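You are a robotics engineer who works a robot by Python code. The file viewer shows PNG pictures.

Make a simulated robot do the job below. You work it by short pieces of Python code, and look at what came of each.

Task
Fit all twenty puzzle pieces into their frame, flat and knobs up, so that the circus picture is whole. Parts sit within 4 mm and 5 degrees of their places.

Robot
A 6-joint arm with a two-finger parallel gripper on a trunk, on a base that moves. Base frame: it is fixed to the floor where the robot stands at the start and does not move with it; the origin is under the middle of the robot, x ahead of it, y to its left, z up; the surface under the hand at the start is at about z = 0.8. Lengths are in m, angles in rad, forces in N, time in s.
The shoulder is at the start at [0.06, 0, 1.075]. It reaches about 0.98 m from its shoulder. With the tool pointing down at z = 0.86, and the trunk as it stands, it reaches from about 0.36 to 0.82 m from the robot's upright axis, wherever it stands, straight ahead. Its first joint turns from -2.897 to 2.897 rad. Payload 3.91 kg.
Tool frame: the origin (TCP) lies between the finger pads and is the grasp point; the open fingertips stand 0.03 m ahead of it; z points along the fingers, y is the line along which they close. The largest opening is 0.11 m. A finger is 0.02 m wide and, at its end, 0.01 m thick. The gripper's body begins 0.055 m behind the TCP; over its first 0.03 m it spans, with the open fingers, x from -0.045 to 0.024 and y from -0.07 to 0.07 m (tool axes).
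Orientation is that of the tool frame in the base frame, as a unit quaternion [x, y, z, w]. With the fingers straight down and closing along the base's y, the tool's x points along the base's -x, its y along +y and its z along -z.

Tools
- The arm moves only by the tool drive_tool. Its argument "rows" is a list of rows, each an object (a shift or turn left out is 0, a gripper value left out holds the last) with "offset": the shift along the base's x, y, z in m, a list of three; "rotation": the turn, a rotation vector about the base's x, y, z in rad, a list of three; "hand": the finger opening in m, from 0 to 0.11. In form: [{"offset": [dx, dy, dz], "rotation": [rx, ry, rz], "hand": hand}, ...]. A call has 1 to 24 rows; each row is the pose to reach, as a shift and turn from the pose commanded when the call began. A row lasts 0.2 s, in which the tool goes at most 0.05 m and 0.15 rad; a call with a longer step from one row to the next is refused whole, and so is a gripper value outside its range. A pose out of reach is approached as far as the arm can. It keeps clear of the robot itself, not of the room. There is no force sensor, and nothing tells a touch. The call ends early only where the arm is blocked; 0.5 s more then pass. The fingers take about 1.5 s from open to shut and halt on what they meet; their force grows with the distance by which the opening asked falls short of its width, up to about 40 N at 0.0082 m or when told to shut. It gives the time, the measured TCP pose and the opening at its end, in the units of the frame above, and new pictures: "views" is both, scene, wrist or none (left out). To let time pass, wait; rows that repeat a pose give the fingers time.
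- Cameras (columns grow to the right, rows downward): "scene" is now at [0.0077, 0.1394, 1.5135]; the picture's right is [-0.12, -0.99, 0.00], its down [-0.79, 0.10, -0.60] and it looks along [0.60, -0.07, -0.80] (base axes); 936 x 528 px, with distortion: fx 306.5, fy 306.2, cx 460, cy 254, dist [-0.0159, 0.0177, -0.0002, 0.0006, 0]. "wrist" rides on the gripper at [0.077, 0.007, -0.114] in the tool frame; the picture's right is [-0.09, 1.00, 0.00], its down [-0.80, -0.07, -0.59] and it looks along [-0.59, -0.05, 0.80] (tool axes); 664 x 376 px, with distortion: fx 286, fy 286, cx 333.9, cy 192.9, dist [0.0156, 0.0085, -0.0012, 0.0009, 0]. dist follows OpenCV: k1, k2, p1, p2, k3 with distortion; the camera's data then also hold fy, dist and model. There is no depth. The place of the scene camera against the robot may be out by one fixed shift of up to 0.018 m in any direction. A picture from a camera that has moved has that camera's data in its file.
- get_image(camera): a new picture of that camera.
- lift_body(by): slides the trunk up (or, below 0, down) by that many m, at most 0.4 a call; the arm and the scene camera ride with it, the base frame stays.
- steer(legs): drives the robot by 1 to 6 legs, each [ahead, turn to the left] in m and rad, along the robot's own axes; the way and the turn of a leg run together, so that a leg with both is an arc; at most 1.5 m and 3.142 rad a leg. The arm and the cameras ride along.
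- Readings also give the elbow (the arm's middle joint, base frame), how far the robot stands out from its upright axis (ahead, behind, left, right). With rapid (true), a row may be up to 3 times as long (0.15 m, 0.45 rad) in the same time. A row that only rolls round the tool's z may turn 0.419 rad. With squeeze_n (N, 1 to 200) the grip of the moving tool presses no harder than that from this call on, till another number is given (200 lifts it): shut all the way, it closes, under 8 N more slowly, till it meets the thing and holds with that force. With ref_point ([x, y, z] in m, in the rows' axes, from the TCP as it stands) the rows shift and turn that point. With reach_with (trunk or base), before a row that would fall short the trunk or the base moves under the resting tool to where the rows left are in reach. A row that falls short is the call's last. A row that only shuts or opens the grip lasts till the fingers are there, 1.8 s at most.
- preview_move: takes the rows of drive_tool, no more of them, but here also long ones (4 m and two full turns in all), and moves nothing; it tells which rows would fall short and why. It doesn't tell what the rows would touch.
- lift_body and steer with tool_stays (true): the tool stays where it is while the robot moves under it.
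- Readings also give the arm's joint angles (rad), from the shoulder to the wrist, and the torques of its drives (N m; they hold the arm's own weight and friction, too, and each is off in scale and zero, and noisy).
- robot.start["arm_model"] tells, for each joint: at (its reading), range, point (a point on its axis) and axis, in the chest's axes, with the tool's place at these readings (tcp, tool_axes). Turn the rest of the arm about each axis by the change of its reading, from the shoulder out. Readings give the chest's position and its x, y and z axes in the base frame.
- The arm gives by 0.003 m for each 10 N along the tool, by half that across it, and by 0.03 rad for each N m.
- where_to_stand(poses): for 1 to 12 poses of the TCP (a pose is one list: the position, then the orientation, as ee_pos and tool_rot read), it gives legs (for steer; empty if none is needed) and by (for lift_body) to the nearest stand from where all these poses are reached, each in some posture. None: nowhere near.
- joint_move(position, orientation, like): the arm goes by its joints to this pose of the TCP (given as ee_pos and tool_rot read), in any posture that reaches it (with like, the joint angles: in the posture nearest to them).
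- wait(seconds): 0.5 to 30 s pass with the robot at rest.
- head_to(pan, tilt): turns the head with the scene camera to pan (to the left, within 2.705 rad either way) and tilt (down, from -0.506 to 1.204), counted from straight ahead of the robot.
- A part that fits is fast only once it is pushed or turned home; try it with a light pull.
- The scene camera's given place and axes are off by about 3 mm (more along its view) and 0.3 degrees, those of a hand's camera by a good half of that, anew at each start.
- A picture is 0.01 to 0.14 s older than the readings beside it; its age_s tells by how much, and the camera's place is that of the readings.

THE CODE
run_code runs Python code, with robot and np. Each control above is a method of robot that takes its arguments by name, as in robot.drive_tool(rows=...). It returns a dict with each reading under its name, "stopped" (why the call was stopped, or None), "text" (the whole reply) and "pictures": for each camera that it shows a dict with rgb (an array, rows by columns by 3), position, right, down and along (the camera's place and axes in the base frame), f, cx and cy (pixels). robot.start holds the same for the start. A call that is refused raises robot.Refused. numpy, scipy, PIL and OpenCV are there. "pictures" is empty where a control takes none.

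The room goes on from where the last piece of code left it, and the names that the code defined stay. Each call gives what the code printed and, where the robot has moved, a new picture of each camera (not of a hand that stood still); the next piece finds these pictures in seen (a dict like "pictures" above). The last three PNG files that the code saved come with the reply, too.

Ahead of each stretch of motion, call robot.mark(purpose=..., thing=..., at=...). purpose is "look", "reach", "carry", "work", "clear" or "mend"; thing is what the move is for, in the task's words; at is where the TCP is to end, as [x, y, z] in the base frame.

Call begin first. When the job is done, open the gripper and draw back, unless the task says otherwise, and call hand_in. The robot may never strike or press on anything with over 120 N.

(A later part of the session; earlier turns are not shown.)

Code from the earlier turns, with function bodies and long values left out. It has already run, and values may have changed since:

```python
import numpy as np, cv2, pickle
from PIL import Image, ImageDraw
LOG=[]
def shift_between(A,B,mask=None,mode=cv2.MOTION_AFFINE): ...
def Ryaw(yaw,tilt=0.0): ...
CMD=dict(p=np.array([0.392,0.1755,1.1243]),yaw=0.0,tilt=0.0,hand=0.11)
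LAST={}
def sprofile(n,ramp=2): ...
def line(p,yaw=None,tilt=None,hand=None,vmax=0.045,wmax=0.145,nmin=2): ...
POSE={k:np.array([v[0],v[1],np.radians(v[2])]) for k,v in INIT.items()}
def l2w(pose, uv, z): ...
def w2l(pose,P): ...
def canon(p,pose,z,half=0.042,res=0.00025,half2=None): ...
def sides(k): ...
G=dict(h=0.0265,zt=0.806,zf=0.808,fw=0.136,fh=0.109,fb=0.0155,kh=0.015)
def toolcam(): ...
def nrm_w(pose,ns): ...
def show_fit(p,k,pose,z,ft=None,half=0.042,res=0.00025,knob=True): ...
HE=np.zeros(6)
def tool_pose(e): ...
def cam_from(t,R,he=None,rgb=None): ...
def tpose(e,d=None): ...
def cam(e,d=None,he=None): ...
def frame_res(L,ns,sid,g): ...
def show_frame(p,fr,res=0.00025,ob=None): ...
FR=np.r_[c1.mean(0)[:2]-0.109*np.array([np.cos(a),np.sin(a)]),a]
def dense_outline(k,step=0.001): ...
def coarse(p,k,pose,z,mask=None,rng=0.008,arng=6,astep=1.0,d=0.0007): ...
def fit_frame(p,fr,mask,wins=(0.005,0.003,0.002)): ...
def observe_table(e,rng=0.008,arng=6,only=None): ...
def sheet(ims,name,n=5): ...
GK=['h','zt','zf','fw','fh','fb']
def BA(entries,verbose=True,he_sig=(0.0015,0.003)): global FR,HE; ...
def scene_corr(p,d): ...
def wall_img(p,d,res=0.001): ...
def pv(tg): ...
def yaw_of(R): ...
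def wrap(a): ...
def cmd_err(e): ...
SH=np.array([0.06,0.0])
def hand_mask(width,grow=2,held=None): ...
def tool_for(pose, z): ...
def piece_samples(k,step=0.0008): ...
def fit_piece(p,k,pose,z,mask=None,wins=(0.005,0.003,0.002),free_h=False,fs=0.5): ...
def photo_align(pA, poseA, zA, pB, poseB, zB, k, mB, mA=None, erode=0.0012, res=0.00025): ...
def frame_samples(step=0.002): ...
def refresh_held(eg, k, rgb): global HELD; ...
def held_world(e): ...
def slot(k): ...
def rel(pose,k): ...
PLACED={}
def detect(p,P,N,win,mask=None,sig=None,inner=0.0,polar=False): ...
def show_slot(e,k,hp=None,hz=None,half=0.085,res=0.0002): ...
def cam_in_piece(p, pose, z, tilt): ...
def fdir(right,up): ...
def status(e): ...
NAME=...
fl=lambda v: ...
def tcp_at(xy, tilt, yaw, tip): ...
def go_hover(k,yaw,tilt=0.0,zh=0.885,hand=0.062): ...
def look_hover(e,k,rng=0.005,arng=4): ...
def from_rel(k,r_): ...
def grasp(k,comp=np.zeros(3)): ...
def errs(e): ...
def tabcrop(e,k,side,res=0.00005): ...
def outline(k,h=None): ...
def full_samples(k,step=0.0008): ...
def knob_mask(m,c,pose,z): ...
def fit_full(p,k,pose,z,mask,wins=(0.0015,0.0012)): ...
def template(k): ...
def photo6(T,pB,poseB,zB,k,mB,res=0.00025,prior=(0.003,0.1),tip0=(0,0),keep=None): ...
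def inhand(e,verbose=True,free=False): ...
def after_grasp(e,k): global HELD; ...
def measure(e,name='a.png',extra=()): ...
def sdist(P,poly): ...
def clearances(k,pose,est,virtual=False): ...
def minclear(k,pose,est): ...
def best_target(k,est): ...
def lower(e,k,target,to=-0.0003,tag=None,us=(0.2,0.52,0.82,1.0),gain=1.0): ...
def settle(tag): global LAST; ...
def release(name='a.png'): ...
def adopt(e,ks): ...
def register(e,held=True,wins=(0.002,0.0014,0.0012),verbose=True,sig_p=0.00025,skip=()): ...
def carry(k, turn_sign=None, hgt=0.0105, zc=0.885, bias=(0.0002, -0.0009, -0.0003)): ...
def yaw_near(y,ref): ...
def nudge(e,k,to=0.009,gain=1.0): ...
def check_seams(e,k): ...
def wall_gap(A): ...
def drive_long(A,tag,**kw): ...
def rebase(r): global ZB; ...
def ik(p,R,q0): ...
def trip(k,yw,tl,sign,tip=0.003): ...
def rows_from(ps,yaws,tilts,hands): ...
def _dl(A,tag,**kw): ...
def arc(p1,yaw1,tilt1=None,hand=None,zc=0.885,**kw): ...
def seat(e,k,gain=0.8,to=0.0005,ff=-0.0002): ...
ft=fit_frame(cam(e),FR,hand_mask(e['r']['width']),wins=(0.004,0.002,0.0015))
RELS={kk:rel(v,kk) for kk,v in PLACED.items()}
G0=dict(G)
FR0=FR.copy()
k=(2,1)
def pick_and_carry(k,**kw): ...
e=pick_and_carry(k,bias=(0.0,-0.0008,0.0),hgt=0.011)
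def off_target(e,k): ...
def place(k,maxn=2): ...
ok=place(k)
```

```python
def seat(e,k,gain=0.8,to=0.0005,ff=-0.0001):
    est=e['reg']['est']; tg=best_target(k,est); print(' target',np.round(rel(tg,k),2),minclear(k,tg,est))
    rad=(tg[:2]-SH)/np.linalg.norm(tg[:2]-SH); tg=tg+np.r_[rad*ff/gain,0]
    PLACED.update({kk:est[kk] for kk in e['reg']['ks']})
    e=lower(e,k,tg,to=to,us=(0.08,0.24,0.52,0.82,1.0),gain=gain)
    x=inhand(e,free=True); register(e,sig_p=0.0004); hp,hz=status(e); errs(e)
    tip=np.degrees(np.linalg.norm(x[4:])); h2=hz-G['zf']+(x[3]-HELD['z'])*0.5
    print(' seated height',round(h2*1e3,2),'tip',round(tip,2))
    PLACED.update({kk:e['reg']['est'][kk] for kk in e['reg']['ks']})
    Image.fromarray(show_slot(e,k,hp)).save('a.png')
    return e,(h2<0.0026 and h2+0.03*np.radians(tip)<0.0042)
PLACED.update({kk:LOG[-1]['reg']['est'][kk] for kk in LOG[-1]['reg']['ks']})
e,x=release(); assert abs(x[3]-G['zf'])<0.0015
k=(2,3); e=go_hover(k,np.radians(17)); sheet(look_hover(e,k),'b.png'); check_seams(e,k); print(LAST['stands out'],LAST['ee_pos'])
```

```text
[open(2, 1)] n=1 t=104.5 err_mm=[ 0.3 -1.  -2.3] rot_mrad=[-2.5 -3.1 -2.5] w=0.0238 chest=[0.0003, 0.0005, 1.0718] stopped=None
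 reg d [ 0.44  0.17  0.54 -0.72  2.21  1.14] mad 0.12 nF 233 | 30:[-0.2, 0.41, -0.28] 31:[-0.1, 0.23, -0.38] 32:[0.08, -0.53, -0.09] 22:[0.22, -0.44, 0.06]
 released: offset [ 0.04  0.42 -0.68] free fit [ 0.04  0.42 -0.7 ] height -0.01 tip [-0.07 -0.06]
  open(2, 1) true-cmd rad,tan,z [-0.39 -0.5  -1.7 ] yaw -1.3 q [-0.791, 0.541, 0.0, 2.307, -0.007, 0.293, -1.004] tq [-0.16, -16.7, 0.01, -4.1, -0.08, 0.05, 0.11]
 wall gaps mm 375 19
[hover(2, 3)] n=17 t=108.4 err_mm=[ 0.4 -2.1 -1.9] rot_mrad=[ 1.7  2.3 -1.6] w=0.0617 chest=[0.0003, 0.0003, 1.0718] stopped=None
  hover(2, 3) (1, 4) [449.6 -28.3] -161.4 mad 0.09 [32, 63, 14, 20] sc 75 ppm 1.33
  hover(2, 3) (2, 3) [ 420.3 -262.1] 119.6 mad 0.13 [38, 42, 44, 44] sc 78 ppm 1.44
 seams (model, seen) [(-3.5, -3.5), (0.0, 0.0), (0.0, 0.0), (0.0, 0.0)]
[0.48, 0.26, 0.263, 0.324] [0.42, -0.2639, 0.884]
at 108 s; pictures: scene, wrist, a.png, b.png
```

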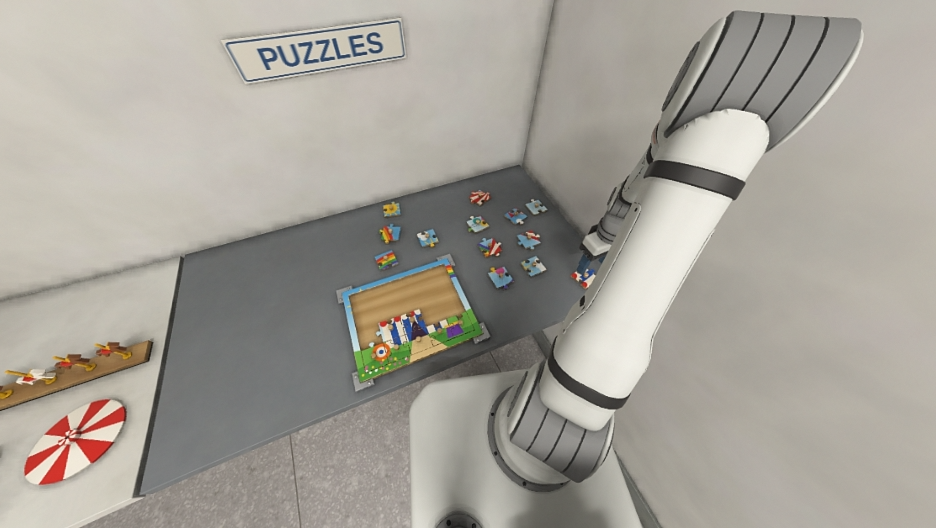

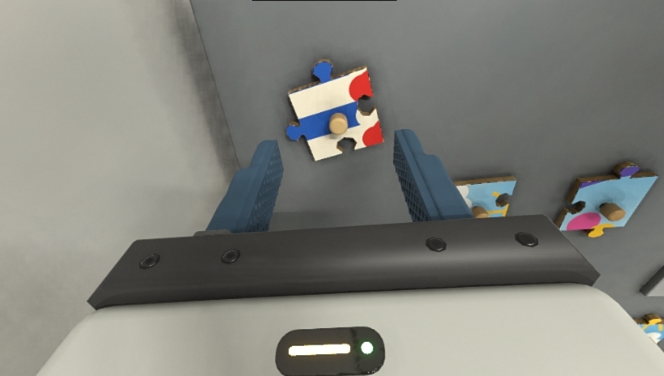

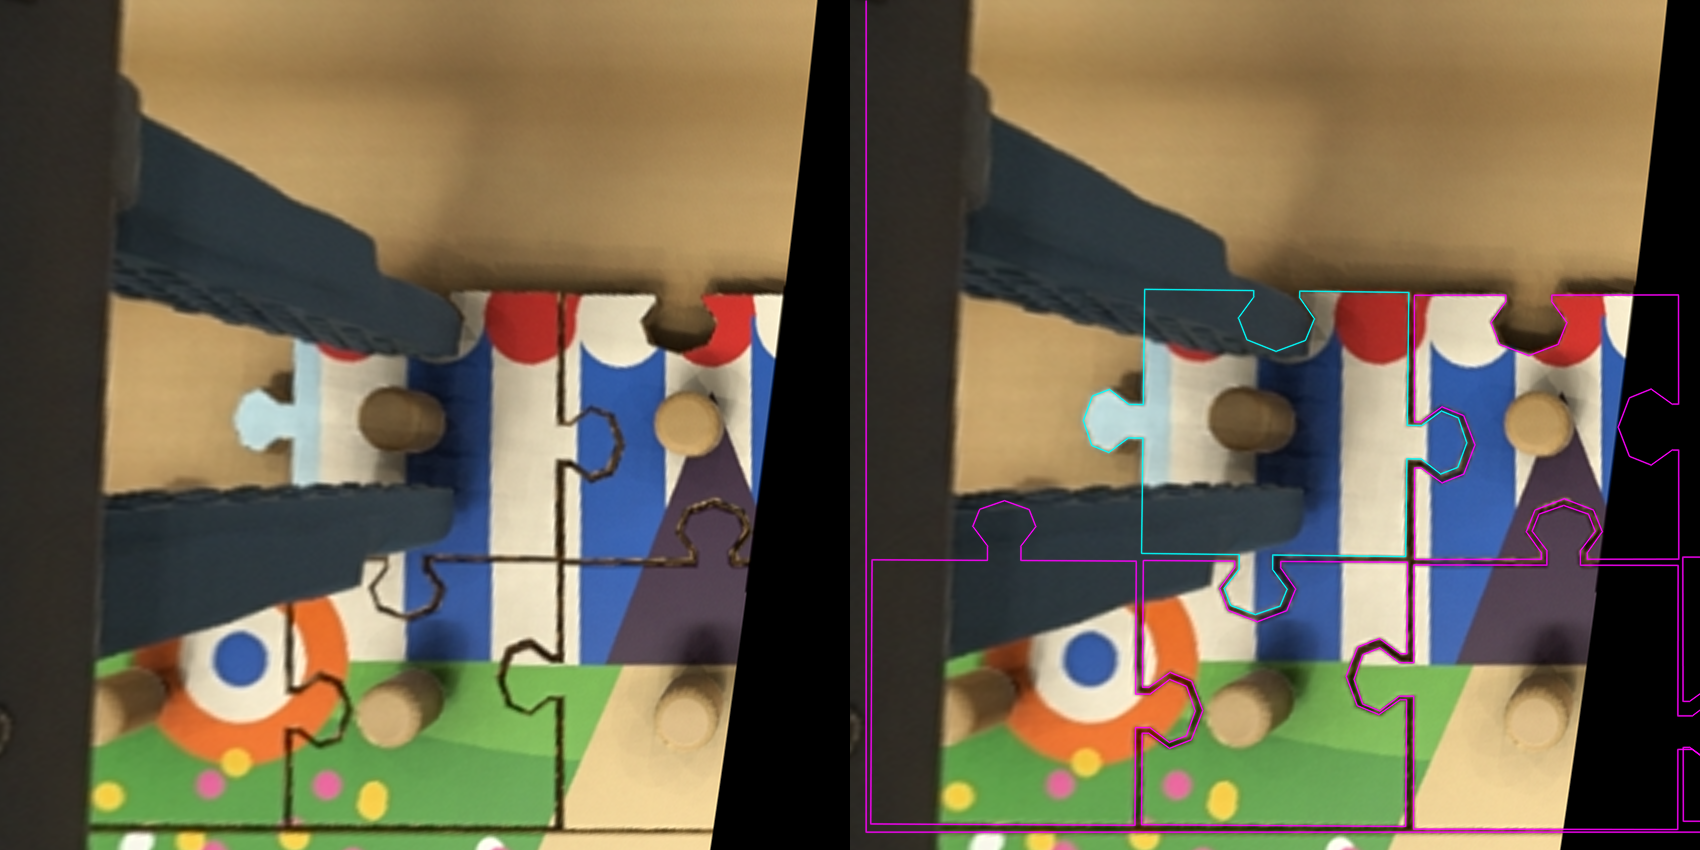

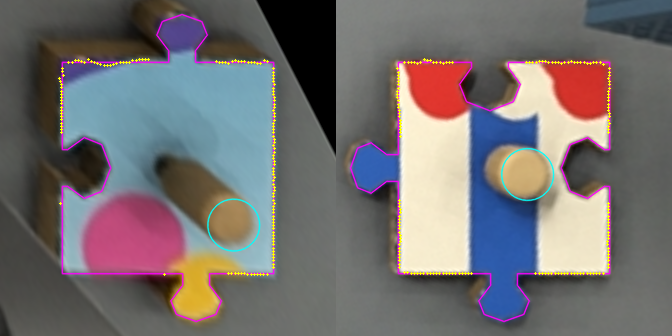

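```python
CMD['p']=CMD['p']-[0.0003,0.0003,0.001]
adopt(LOG[-1],[k]); e=pick_and_carry(k,bias=(-0.0004,-0.0004,-0.0003),hgt=0.0108); print(off_target(e,k))
```

```text
[grasp(2, 3)] n=6 t=111.2 err_mm=[ 2.4 -1.4  0.1] rot_mrad=[ 2.   0.3 -1.6] w=0.011 chest=[0.0004, 0.0004, 1.0718] stopped=None
 in tool (free) [ 0.98 -0.14 33.77] dyaw -0.0 tip [0.16 0.33] sd [0.15 0.05 0.32] [0.14 0.36 0.44]
 in tool [ 0.95 -0.14 33.77] dyaw 0.0 tip [0.04 0.08] sd [0.1  0.05 0.23] [0.09 0.19 0.2 ]
 grasp: width 0.011 moved [ 0.8  -2.05] 0.03 z-zt -0.18
  grasp(2, 3) true-cmd rad,tan,z [ 2.29 -0.42 -0.21] yaw -3.2 q [0.63, 0.632, 0.0, 2.103, 0.003, 0.407, -0.929] tq [-0.28, -19.02, 0.44, -5.54, -0.07, 0.17, 0.06]
 wall gaps mm 382 19
[over(2, 3)] n=17 t=114.9 err_mm=[ 0.8 -0.7  0.5] rot_mrad=[ 2.9 -2.8 -1.2] w=0.0109 chest=[0.0004, 0.0005, 1.0718] stopped=None
[rest(2, 3)] t=115.4 err_mm=[ 0.7 -0.8  0.9] rot_mrad=[ 4.3 -1.3  1.6]
 in tool (free) [ 0.65 -0.13 34.21] dyaw -0.0 tip [0.17 0.24] sd [0.16 0.06 0.33] [0.15 0.38 0.45]
 in tool [ 0.69 -0.13 34.06] dyaw 0.01 tip [0.02 0.07] sd [0.1  0.05 0.24] [0.1 0.2 0.2]
 reg d [ 0.49  0.36 -0.33 -0.38  1.99 -1.17] mad 0.17 nF 301 | 32:[0.11, -0.47, 0.0] 33:[0.13, 0.5, 0.31] 34:[0.27, 0.8, -0.18] 22:[0.28, -0.48, -0.0]
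 offset [ 0.53  1.28 -0.02] height 11.22 cmd err(right,up,z) [0.9  1.06 0.41] yaw mrad -0.5 q [-0.504, 0.466, 0.0, 2.428, 0.01, 0.244, 2.018] tq [-0.05, -14.73, 0.31, -4.31, 0.02, 0.05, 0.01]
  rest(2, 3) true-cmd rad,tan,z [ 0.81 -1.13  0.41] yaw -0.5 q [-0.504, 0.466, 0.0, 2.428, 0.01, 0.244, 2.018] tq [-0.05, -14.73, 0.31, -4.31, 0.02, 0.05, 0.01]
 clearance {'(2, 2)': -0.53, '(3, 3)': 0.35}
(np.float64(1.1750162171394165), np.float64(0.20414057597848867), -0.53, 0.62)
at 115 s; pictures: scene, wrist, a.png
```

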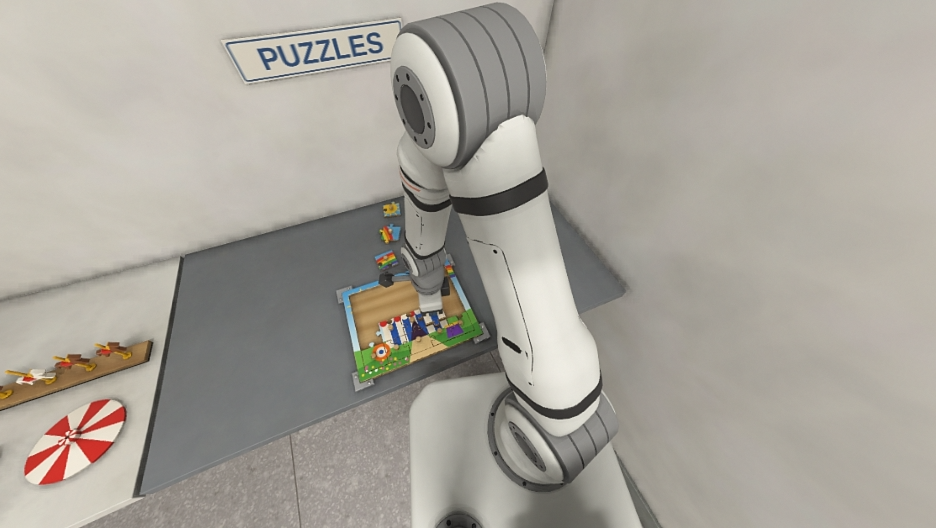

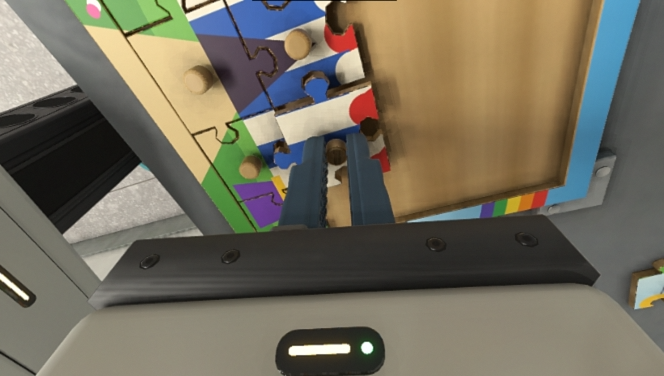

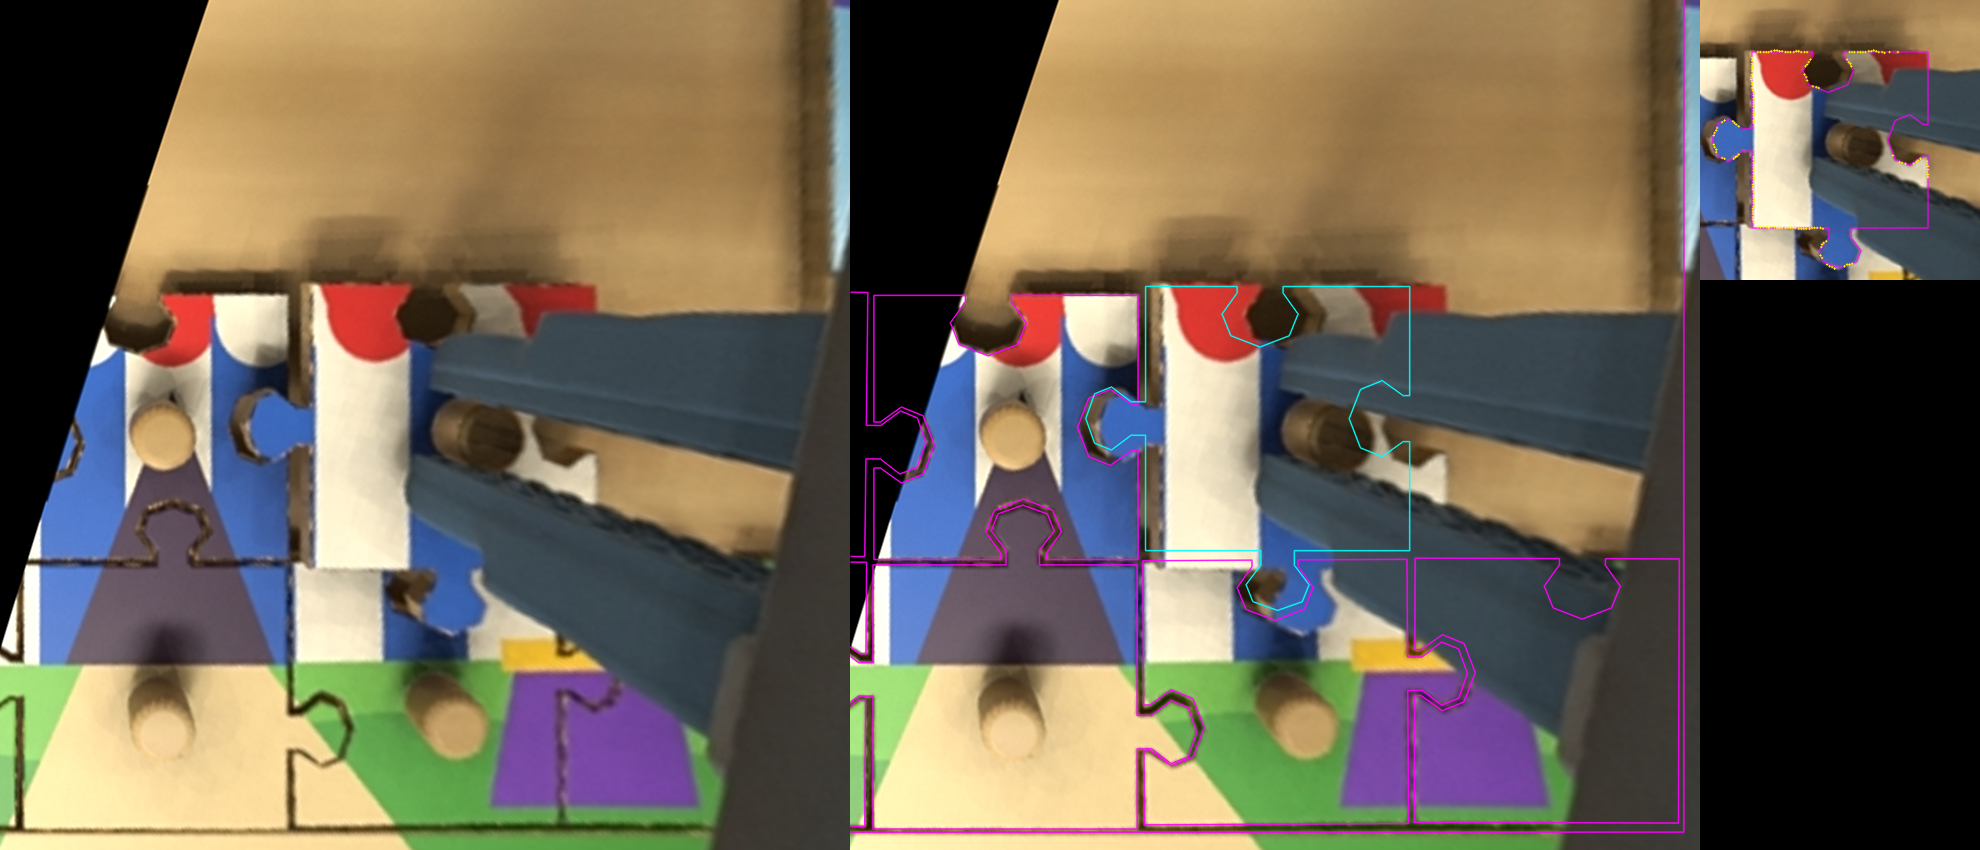

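```python
def measure(e,name='a.png'):
    if 'pg' not in HELD:
        x=inhand(HELD['eg'],verbose=False); HELD['pg']=x[:4].copy()
    xf=inhand(e,free=True); x=inhand(e,verbose=False); d=x[:4]-HELD['pg']
    if np.linalg.norm(d[:2])<0.0005 and abs(d[2])<np.radians(0.6):
        pm=0.5*(x[:4]+HELD['pg']); HELD.update(pose=pm[:3],z=pm[3])
    else: print(' in-hand pose changed',np.round(d*[1e3,1e3,57.3,1e3],2))
    register(e); hp,hz=status(e)
    PLACED.update({kk:e['reg']['est'][kk] for kk in e['reg']['ks']})
    im=show_slot(e,HELD['k'],hp); side=np.zeros((850,280,3),np.uint8); side[:280]=cv2.resize(HELD['im'],(280,280),interpolation=cv2.INTER_AREA)
    Image.fromarray(np.hstack([im,side])).save(name); return hp,hz
measure(LOG[-1])
ok=place(k); print(ok)
```

```text
in tool (free) [ 0.65 -0.13 34.21] dyaw -0.0 tip [0.17 0.24] sd [0.16 0.06 0.33] [0.15 0.38 0.45]
 reg d [ 0.49  0.36 -0.33 -0.38  1.99 -1.17] mad 0.17 nF 301 | 32:[0.11, -0.47, 0.0] 33:[0.13, 0.5, 0.31] 34:[0.27, 0.8, -0.18] 22:[0.28, -0.48, -0.0]
 offset [ 0.4   1.31 -0.03] height 11.37 cmd err(right,up,z) [0.9  1.06 0.41] yaw mrad -0.5 q [-0.504, 0.466, 0.0, 2.428, 0.01, 0.244, 2.018] tq [-0.05, -14.73, 0.31, -4.31, 0.02, 0.05, 0.01]
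 off 1.16 mm, turn 0.21 mm, clearance -0.56 (best 0.62)
 target [0.1  0.19 0.37] {'(2, 2)': 0.68, '(3, 3)': 0.62}
 correction rad,tan,z [-0.91  0.5  -1.87] deg 0.36
[near(2, 3)] n=2 t=116.3 err_mm=[ 0.4 -0.5  0.7] rot_mrad=[4.2 1.5 3.9] w=0.0109 chest=[0.0005, 0.0005, 1.0718] stopped=None
[rest2(2, 3)] t=116.8 err_mm=[ 0.2 -0.5  0.9] rot_mrad=[2.8 0.1 3.9]
 in tool (free) [ 0.68 -0.14 34.14] dyaw -0.02 tip [0.22 0.22] sd [0.16 0.06 0.33] [0.15 0.39 0.45]
 reg d [ 0.54  0.16 -0.16 -0.92  1.9  -0.54] mad 0.14 nF 292 | 32:[0.13, -0.53, 0.03] 33:[0.18, 0.37, 0.39] 34:[0.25, 0.64, -0.07] 22:[0.43, -0.56, 0.02]
 offset [-0.36 -0.5   0.54] height 9.31 cmd err(right,up,z) [0.42 0.26 0.19] yaw mrad 3.0 q [-0.508, 0.471, 0.0, 2.431, 0.01, 0.237, 2.012] tq [0.13, -14.74, 0.36, -4.07, -0.05, 0.05, 0.09]
 off 0.80 mm, turn 0.08 mm, clearance 0.14 (best 0.64)
 target [0.16 0.11 0.38] {'(2, 2)': 0.67, '(3, 3)': 0.64}
 correction rad,tan,z [ 0.42 -0.58  0.  ] deg -0.14
[near(2, 3)] n=2 t=117.2 err_mm=[ 1.5 -0.7  0.4] rot_mrad=[2.8 0.1 6.2] w=0.0109 chest=[0.0004, 0.0005, 1.0718] stopped=None
[rest2(2, 3)] t=117.7 err_mm=[ 1.3 -0.7  0.4] rot_mrad=[2.8 0.1 6.2]
 in tool (free) [ 0.66 -0.14 34.19] dyaw -0.02 tip [0.21 0.17] sd [0.15 0.06 0.33] [0.15 0.38 0.45]
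 reg d [-0.09  0.97 -0.2  -0.37  2.18  0.46] mad 0.15 nF 292 | 32:[0.21, -0.51, -0.01] 33:[0.25, 0.33, 0.39] 34:[0.25, 0.58, -0.01] 22:[0.44, -0.53, 0.03]
 offset [0.04 0.71 0.53] height 9.12 cmd err(right,up,z) [0.32 0.95 0.01] yaw mrad 5.4 q [-0.506, 0.473, 0.0, 2.429, 0.01, 0.237, 2.011] tq [-0.25, -14.73, -0.02, -3.8, -0.04, 0.03, 0.02]
 off 0.63 mm, turn 0.08 mm, clearance 0.17 (best 0.69)
not aligned
False
at 118 s; pictures: scene, wrist, a.png
```

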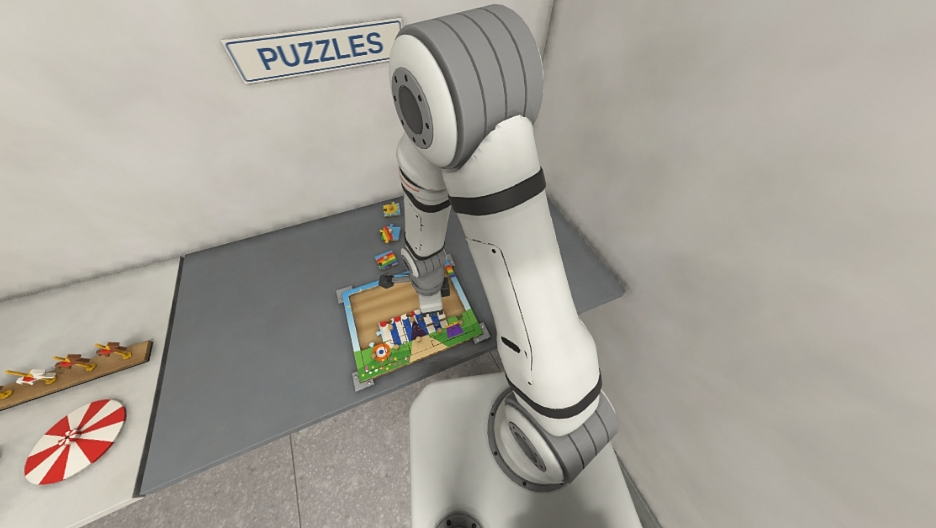

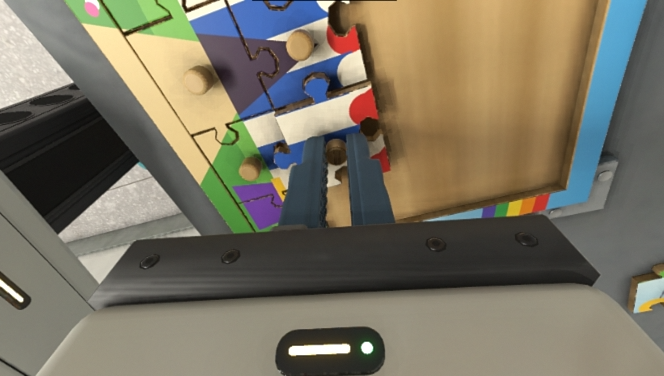

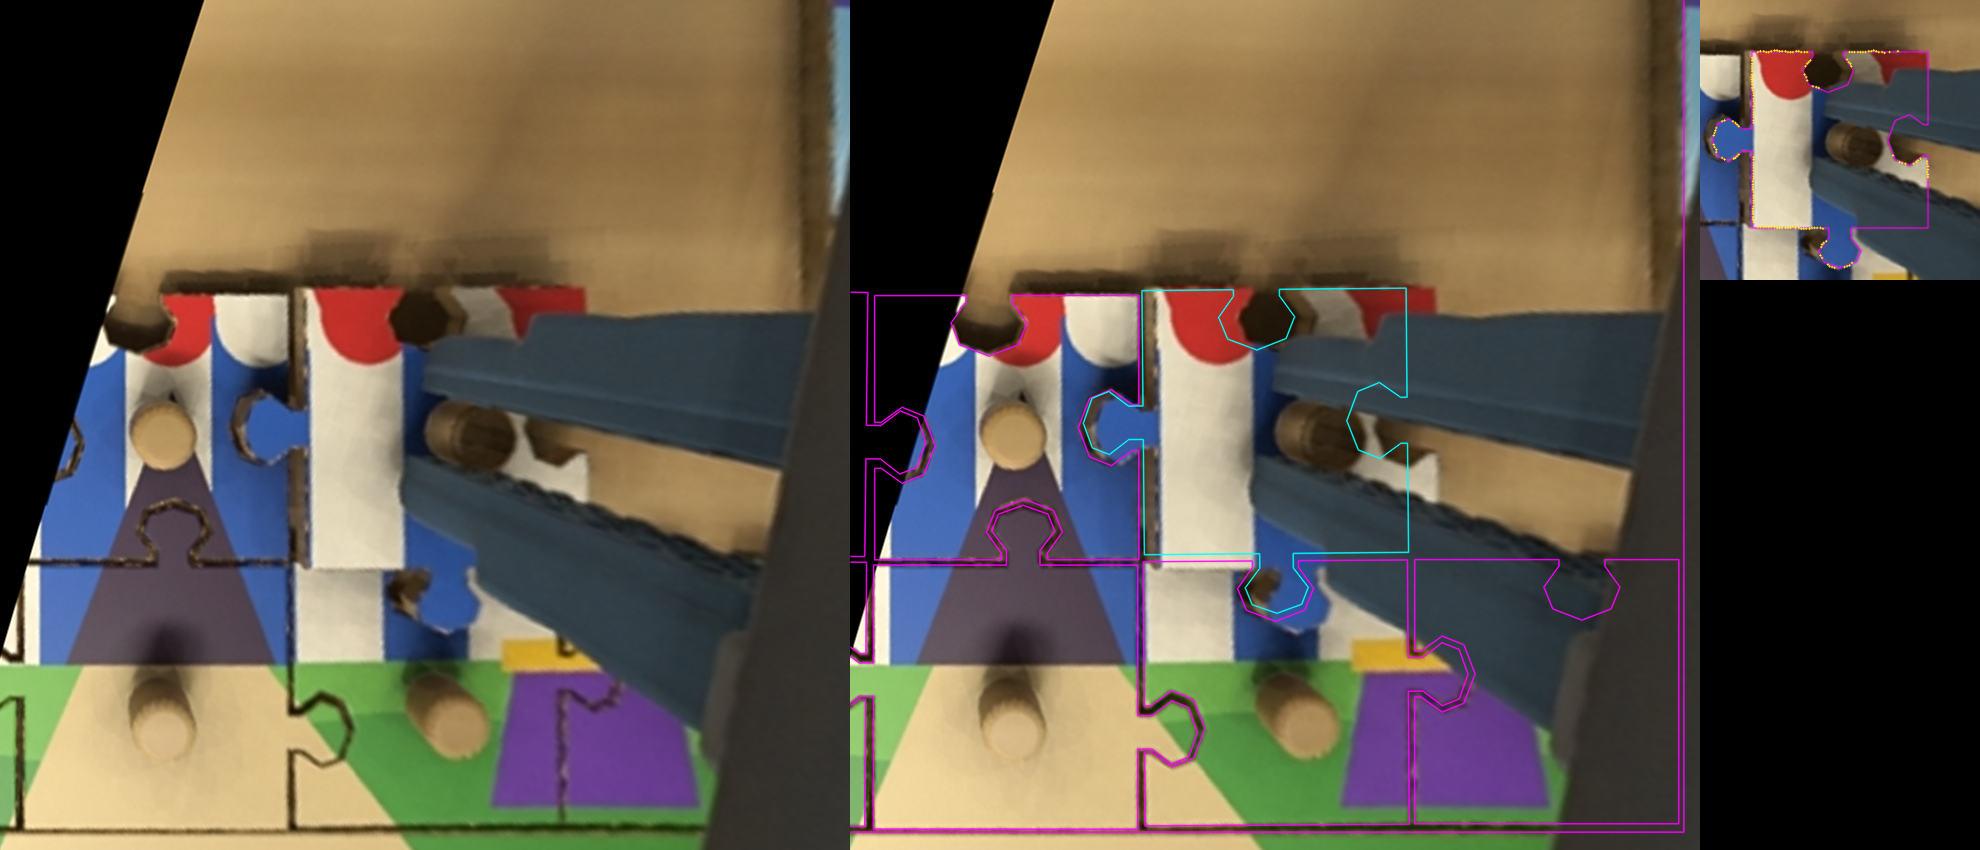

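```python
e,ok=seat(LOG[-1],k,gain=0.55,ff=-0.00005); print(ok)
```

```text
target [0.18 0.1  0.38] {'(2, 2)': 0.71, '(3, 3)': 0.69}
 correction rad,tan,z [-0.39  0.01 -8.62] deg -0.08
[down(2, 3)] n=5 t=119.1 err_mm=[-0.4  0.1  0. ] rot_mrad=[ 2.9 -2.8 -0.8] w=0.0109 chest=[0.0003, 0.0005, 1.0718] stopped=None
 in tool (free) [ 0.5  -0.15 34.21] dyaw 0.5 tip [ 0.21 -0.71] sd [0.15 0.06 0.32] [0.14 0.38 0.44]
 reg d [ 0.75  0.18  0.05 -0.49  1.88 -0.86] mad 0.13 nF 264 | 32:[0.28, -0.56, 0.08] 33:[0.29, 0.23, 0.3] 34:[0.29, 0.55, 0.03] 22:[0.53, -0.68, 0.05]
 offset [-0.01 -0.04  0.06] height 0.32 cmd err(right,up,z) [ 0.17  0.54 -0.17] yaw mrad -1.5 q [-0.506, 0.499, 0.0, 2.429, 0.01, 0.211, 2.019] tq [0.44, -14.64, 0.56, -3.93, 0.02, -0.03, 0.05]
  down(2, 3) true-cmd rad,tan,z [ 0.49 -0.29 -0.17] yaw -1.5 q [-0.506, 0.499, 0.0, 2.429, 0.01, 0.211, 2.019] tq [0.44, -14.64, 0.56, -3.93, 0.02, -0.03, 0.05]
 seated height 0.17 tip 0.74
True
at 119 s; pictures: scene, wrist, a.png
```

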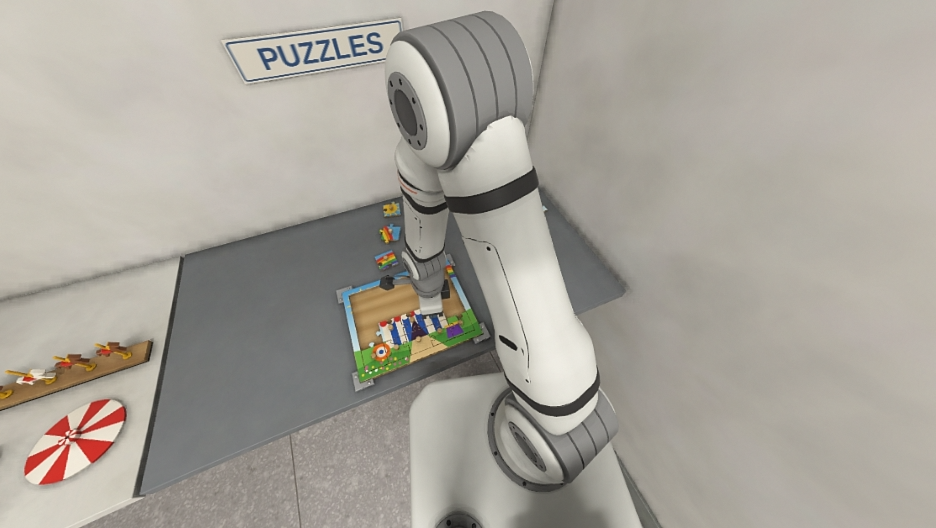

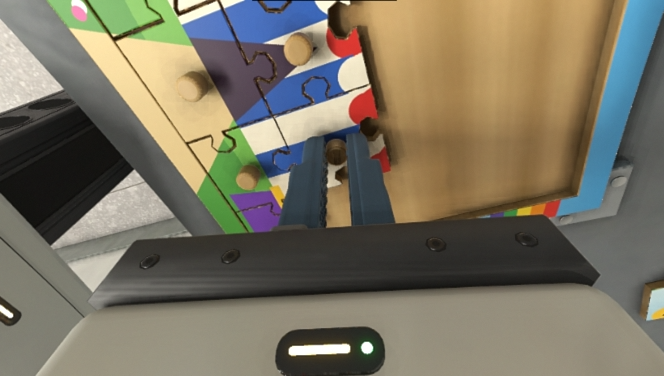

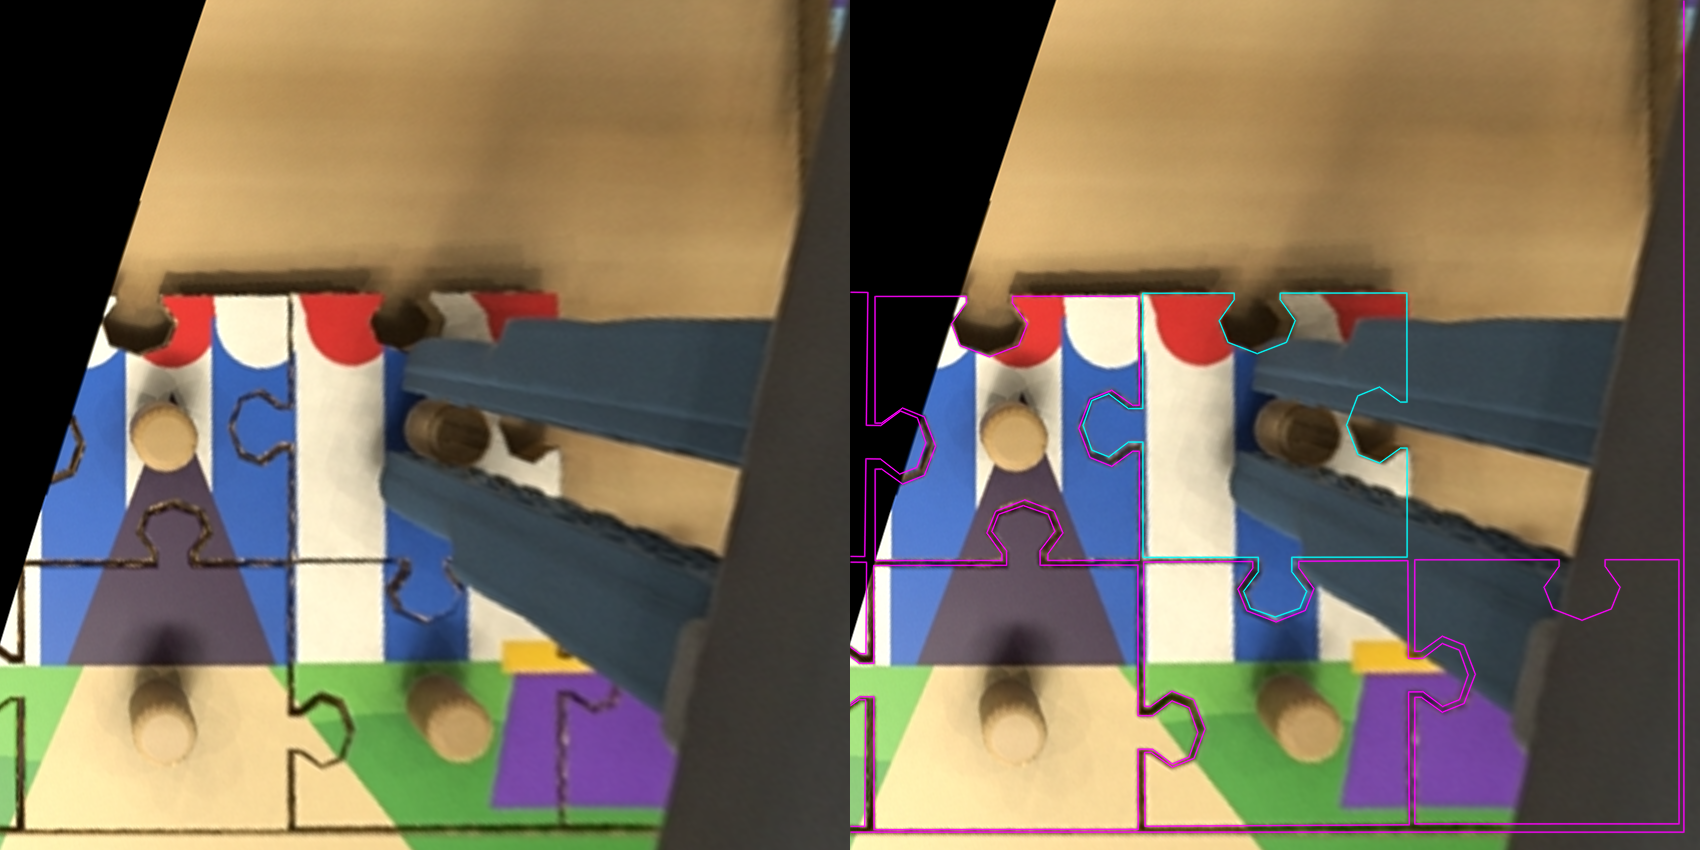

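```python
def place(k,maxn=2):
    for i in range(maxn+1):
        e=LOG[-1]; d,a,cl,clt=off_target(e,k); print(f' off {d:.2f} mm, turn {a:.2f} mm, clearance {cl:.2f} (best {clt:.2f})')
        if (d<0.8 and a<0.55 and cl>min(0.12,clt-0.5)): break
        if i==maxn: print('not aligned'); return False
        e=nudge(e,k,to=0.0097,gain=max(0.55,1-0.33/max(d,0.3))); measure(e)
    e,ok=seat(LOG[-1],k,gain=0.6,ff=-0.00005); return ok
def next_piece(k,yaw,tilt=0.0,**kw):
    e=go_hover(k,yaw,tilt,**kw); sheet(look_hover(e,k),'b.png'); good=check_seams(e,k); adopt(e,[k]); return good
e,x=release(); assert abs(x[3]-G['zf'])<0.0015
k=(2,0); good=next_piece(k,POSE[k][2]-np.pi/2)
```

```text
[open(2, 3)] n=1 t=119.9 err_mm=[-0.2  0.1 -0.3] rot_mrad=[ 2.9 -2.8 -0.8] w=0.0241 chest=[0.0003, 0.0005, 1.0718] stopped=None
 reg d [ 0.84  0.21 -0.09 -0.57  1.98 -0.57] mad 0.13 nF 262 | 32:[0.3, -0.57, 0.06] 33:[0.36, 0.22, 0.26] 34:[0.32, 0.5, 0.03] 22:[0.53, -0.7, 0.05]
 released: offset [0.17 0.12 0.65] free fit [0.34 0.11 0.77] height -0.52 tip [ 0.31 -0.15]
  open(2, 3) true-cmd rad,tan,z [ 0.75 -0.41 -0.6 ] yaw -1.2 q [-0.506, 0.499, 0.0, 2.428, 0.012, 0.211, 2.018] tq [-0.2, -14.44, 0.23, -3.95, -0.04, 0.05, 0.12]
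 wall gaps mm 151 21
[hover(2, 0)] n=16 t=123.6 err_mm=[-0.  -2.7  0.1] rot_mrad=[ 2.1 -4.   1.6] w=0.0616 chest=[0.0004, 0.0005, 1.0718] stopped=None
  hover(2, 0) (2, 0) [ 703.2 -201.5] 18.8 mad 0.06 [44, 42, 41, 63] sc 84 ppm 1.51
 seams (model, seen) [(7.0, 7.0), (0.0, 0.0), (0.0, 0.0)]
at 124 s; pictures: scene, wrist, a.png, b.png
```

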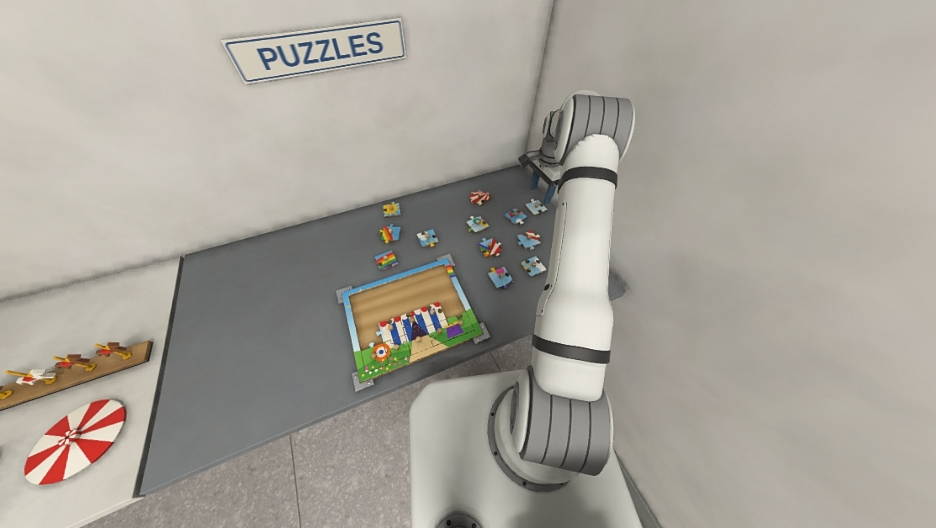

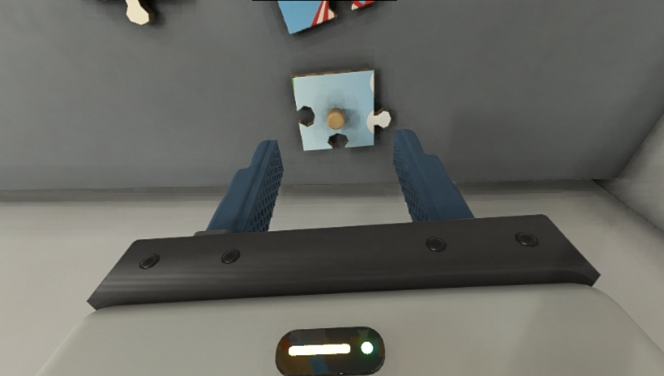

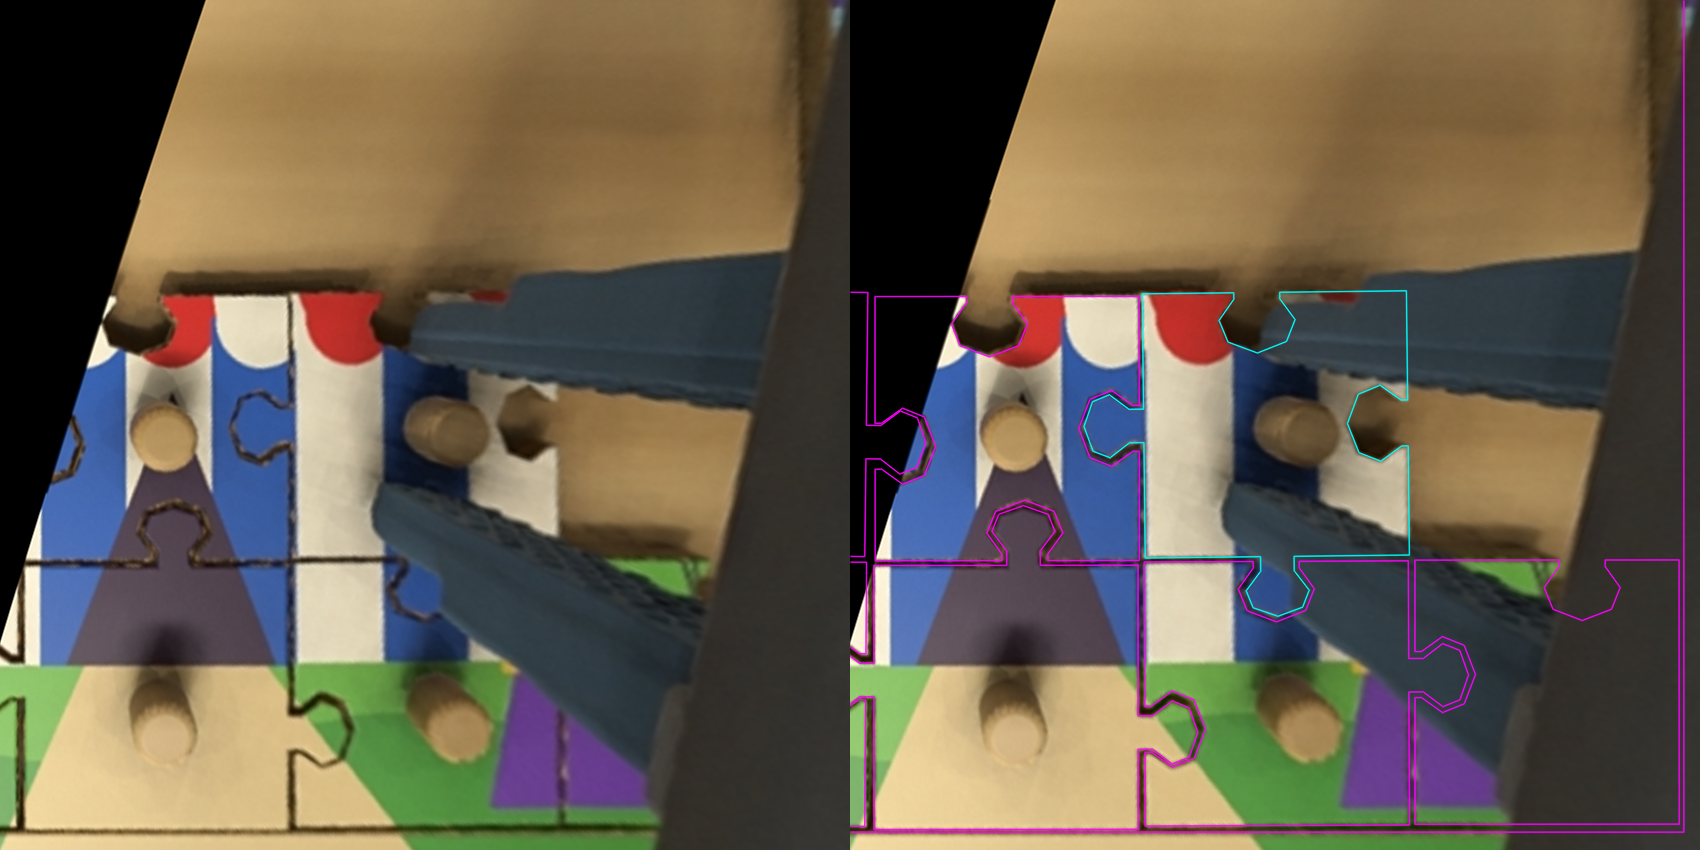

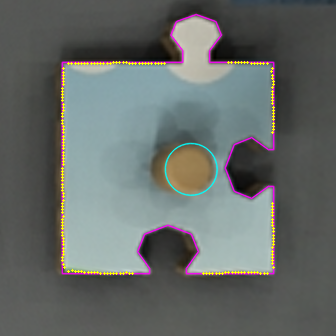

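```python
def carry(k,turn_sign=None,hgt=0.0108,zc=0.886,bias=(0.0001,-0.0008,-0.0002)):
    p1,dy=tool_for(best_target(k,PLACED),G['zf']+hgt)
    if turn_sign and np.sign(dy)!=turn_sign: dy+=turn_sign*2*np.pi
    rad=(p1[:2]-SH)/np.linalg.norm(p1[:2]-SH); tan=np.array([-rad[1],rad[0]])
    p1=p1-np.r_[rad*bias[0]+tan*bias[1],bias[2]]
    A=arc(p1,yaw_near(yaw_of(HELD['R']),CMD['yaw'])+dy,zc=zc)
    robot.mark(purpose='carry',thing=NAME[k],at=fl(p1-[0,0,hgt]))
    drive_long(A,tag=f'over{k}',views=None)
    return settle(f'rest{k}')
e=pick_and_carry(k); errs(e); print(off_target(e,k))
```

```text
[grasp(2, 0)] n=6 t=126.2 err_mm=[ 1.7 -0.9 -0.4] rot_mrad=[ 4.   2.1 -0.1] w=0.0108 chest=[0.0005, 0.0004, 1.0718] stopped=None
 in tool (free) [ 2.09 -0.09 33.45] dyaw -0.19 tip [0.62 0.12] sd [0.11 0.17 0.43] [0.35 1.15 0.89]
 in tool [ 2.1  -0.11 33.42] dyaw -0.0 tip [0.05 0.03] sd [0.09 0.12 0.3 ] [0.21 0.22 0.22]
 grasp: width 0.0108 moved [0.19 0.61] -0.1 z-zt -0.22
  grasp(2, 0) true-cmd rad,tan,z [ 1.39 -1.04 -0.61] yaw 1.2 q [0.305, 1.028, 0.0, 1.211, 0.002, 0.906, 0.932] tq [-0.26, -26.73, 0.32, -8.41, 0.07, 0.11, 0.03]
 wall gaps mm 152 20
[over(2, 0)] n=21 t=130.8 err_mm=[ 2.1 -0.2  0.7] rot_mrad=[-2.  -6.   3.2] w=0.0108 chest=[0.0003, 0.0005, 1.0718] stopped=None
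[rest(2, 0)] t=131.3 err_mm=[ 2.  -0.3  0.8] rot_mrad=[ 0.8 -5.6  3.2]
 in tool (free) [ 2.13 -0.15 33.6 ] dyaw -0.09 tip [0.13 1.  ] sd [0.11 0.17 0.41] [0.35 1.18 0.86]
 reg d [ 0.57  0.34 -0.19 -0.22  1.34  0.85] mad 0.11 nF 428 | 30:[-0.1, 0.42, -0.39] 31:[0.0, 0.21, -0.35]
 offset [0.15 2.42 0.25] height 10.98 cmd err(right,up,z) [0.59 2.45 0.02] yaw mrad 4.1 q [-0.897, 0.55, 0.0, 2.22, -0.007, 0.37, 2.196] tq [-0.3, -17.62, -0.06, -4.95, 0.03, 0.06, 0.07]
 clearance {'left': 1.3, '(2, 1)': -0.55, '(3, 0)': -0.04}
  rest(2, 0) true-cmd rad,tan,z [ 1.63 -1.93  0.02] yaw 4.1 q [-0.897, 0.55, 0.0, 2.22, -0.007, 0.37, 2.196] tq [-0.3, -17.62, -0.06, -4.95, 0.03, 0.06, 0.07]
(np.float64(1.9839811236230385), np.float64(0.10938319849157274), -0.55, 0.74)
at 131 s; pictures: scene, wrist, a.png
```

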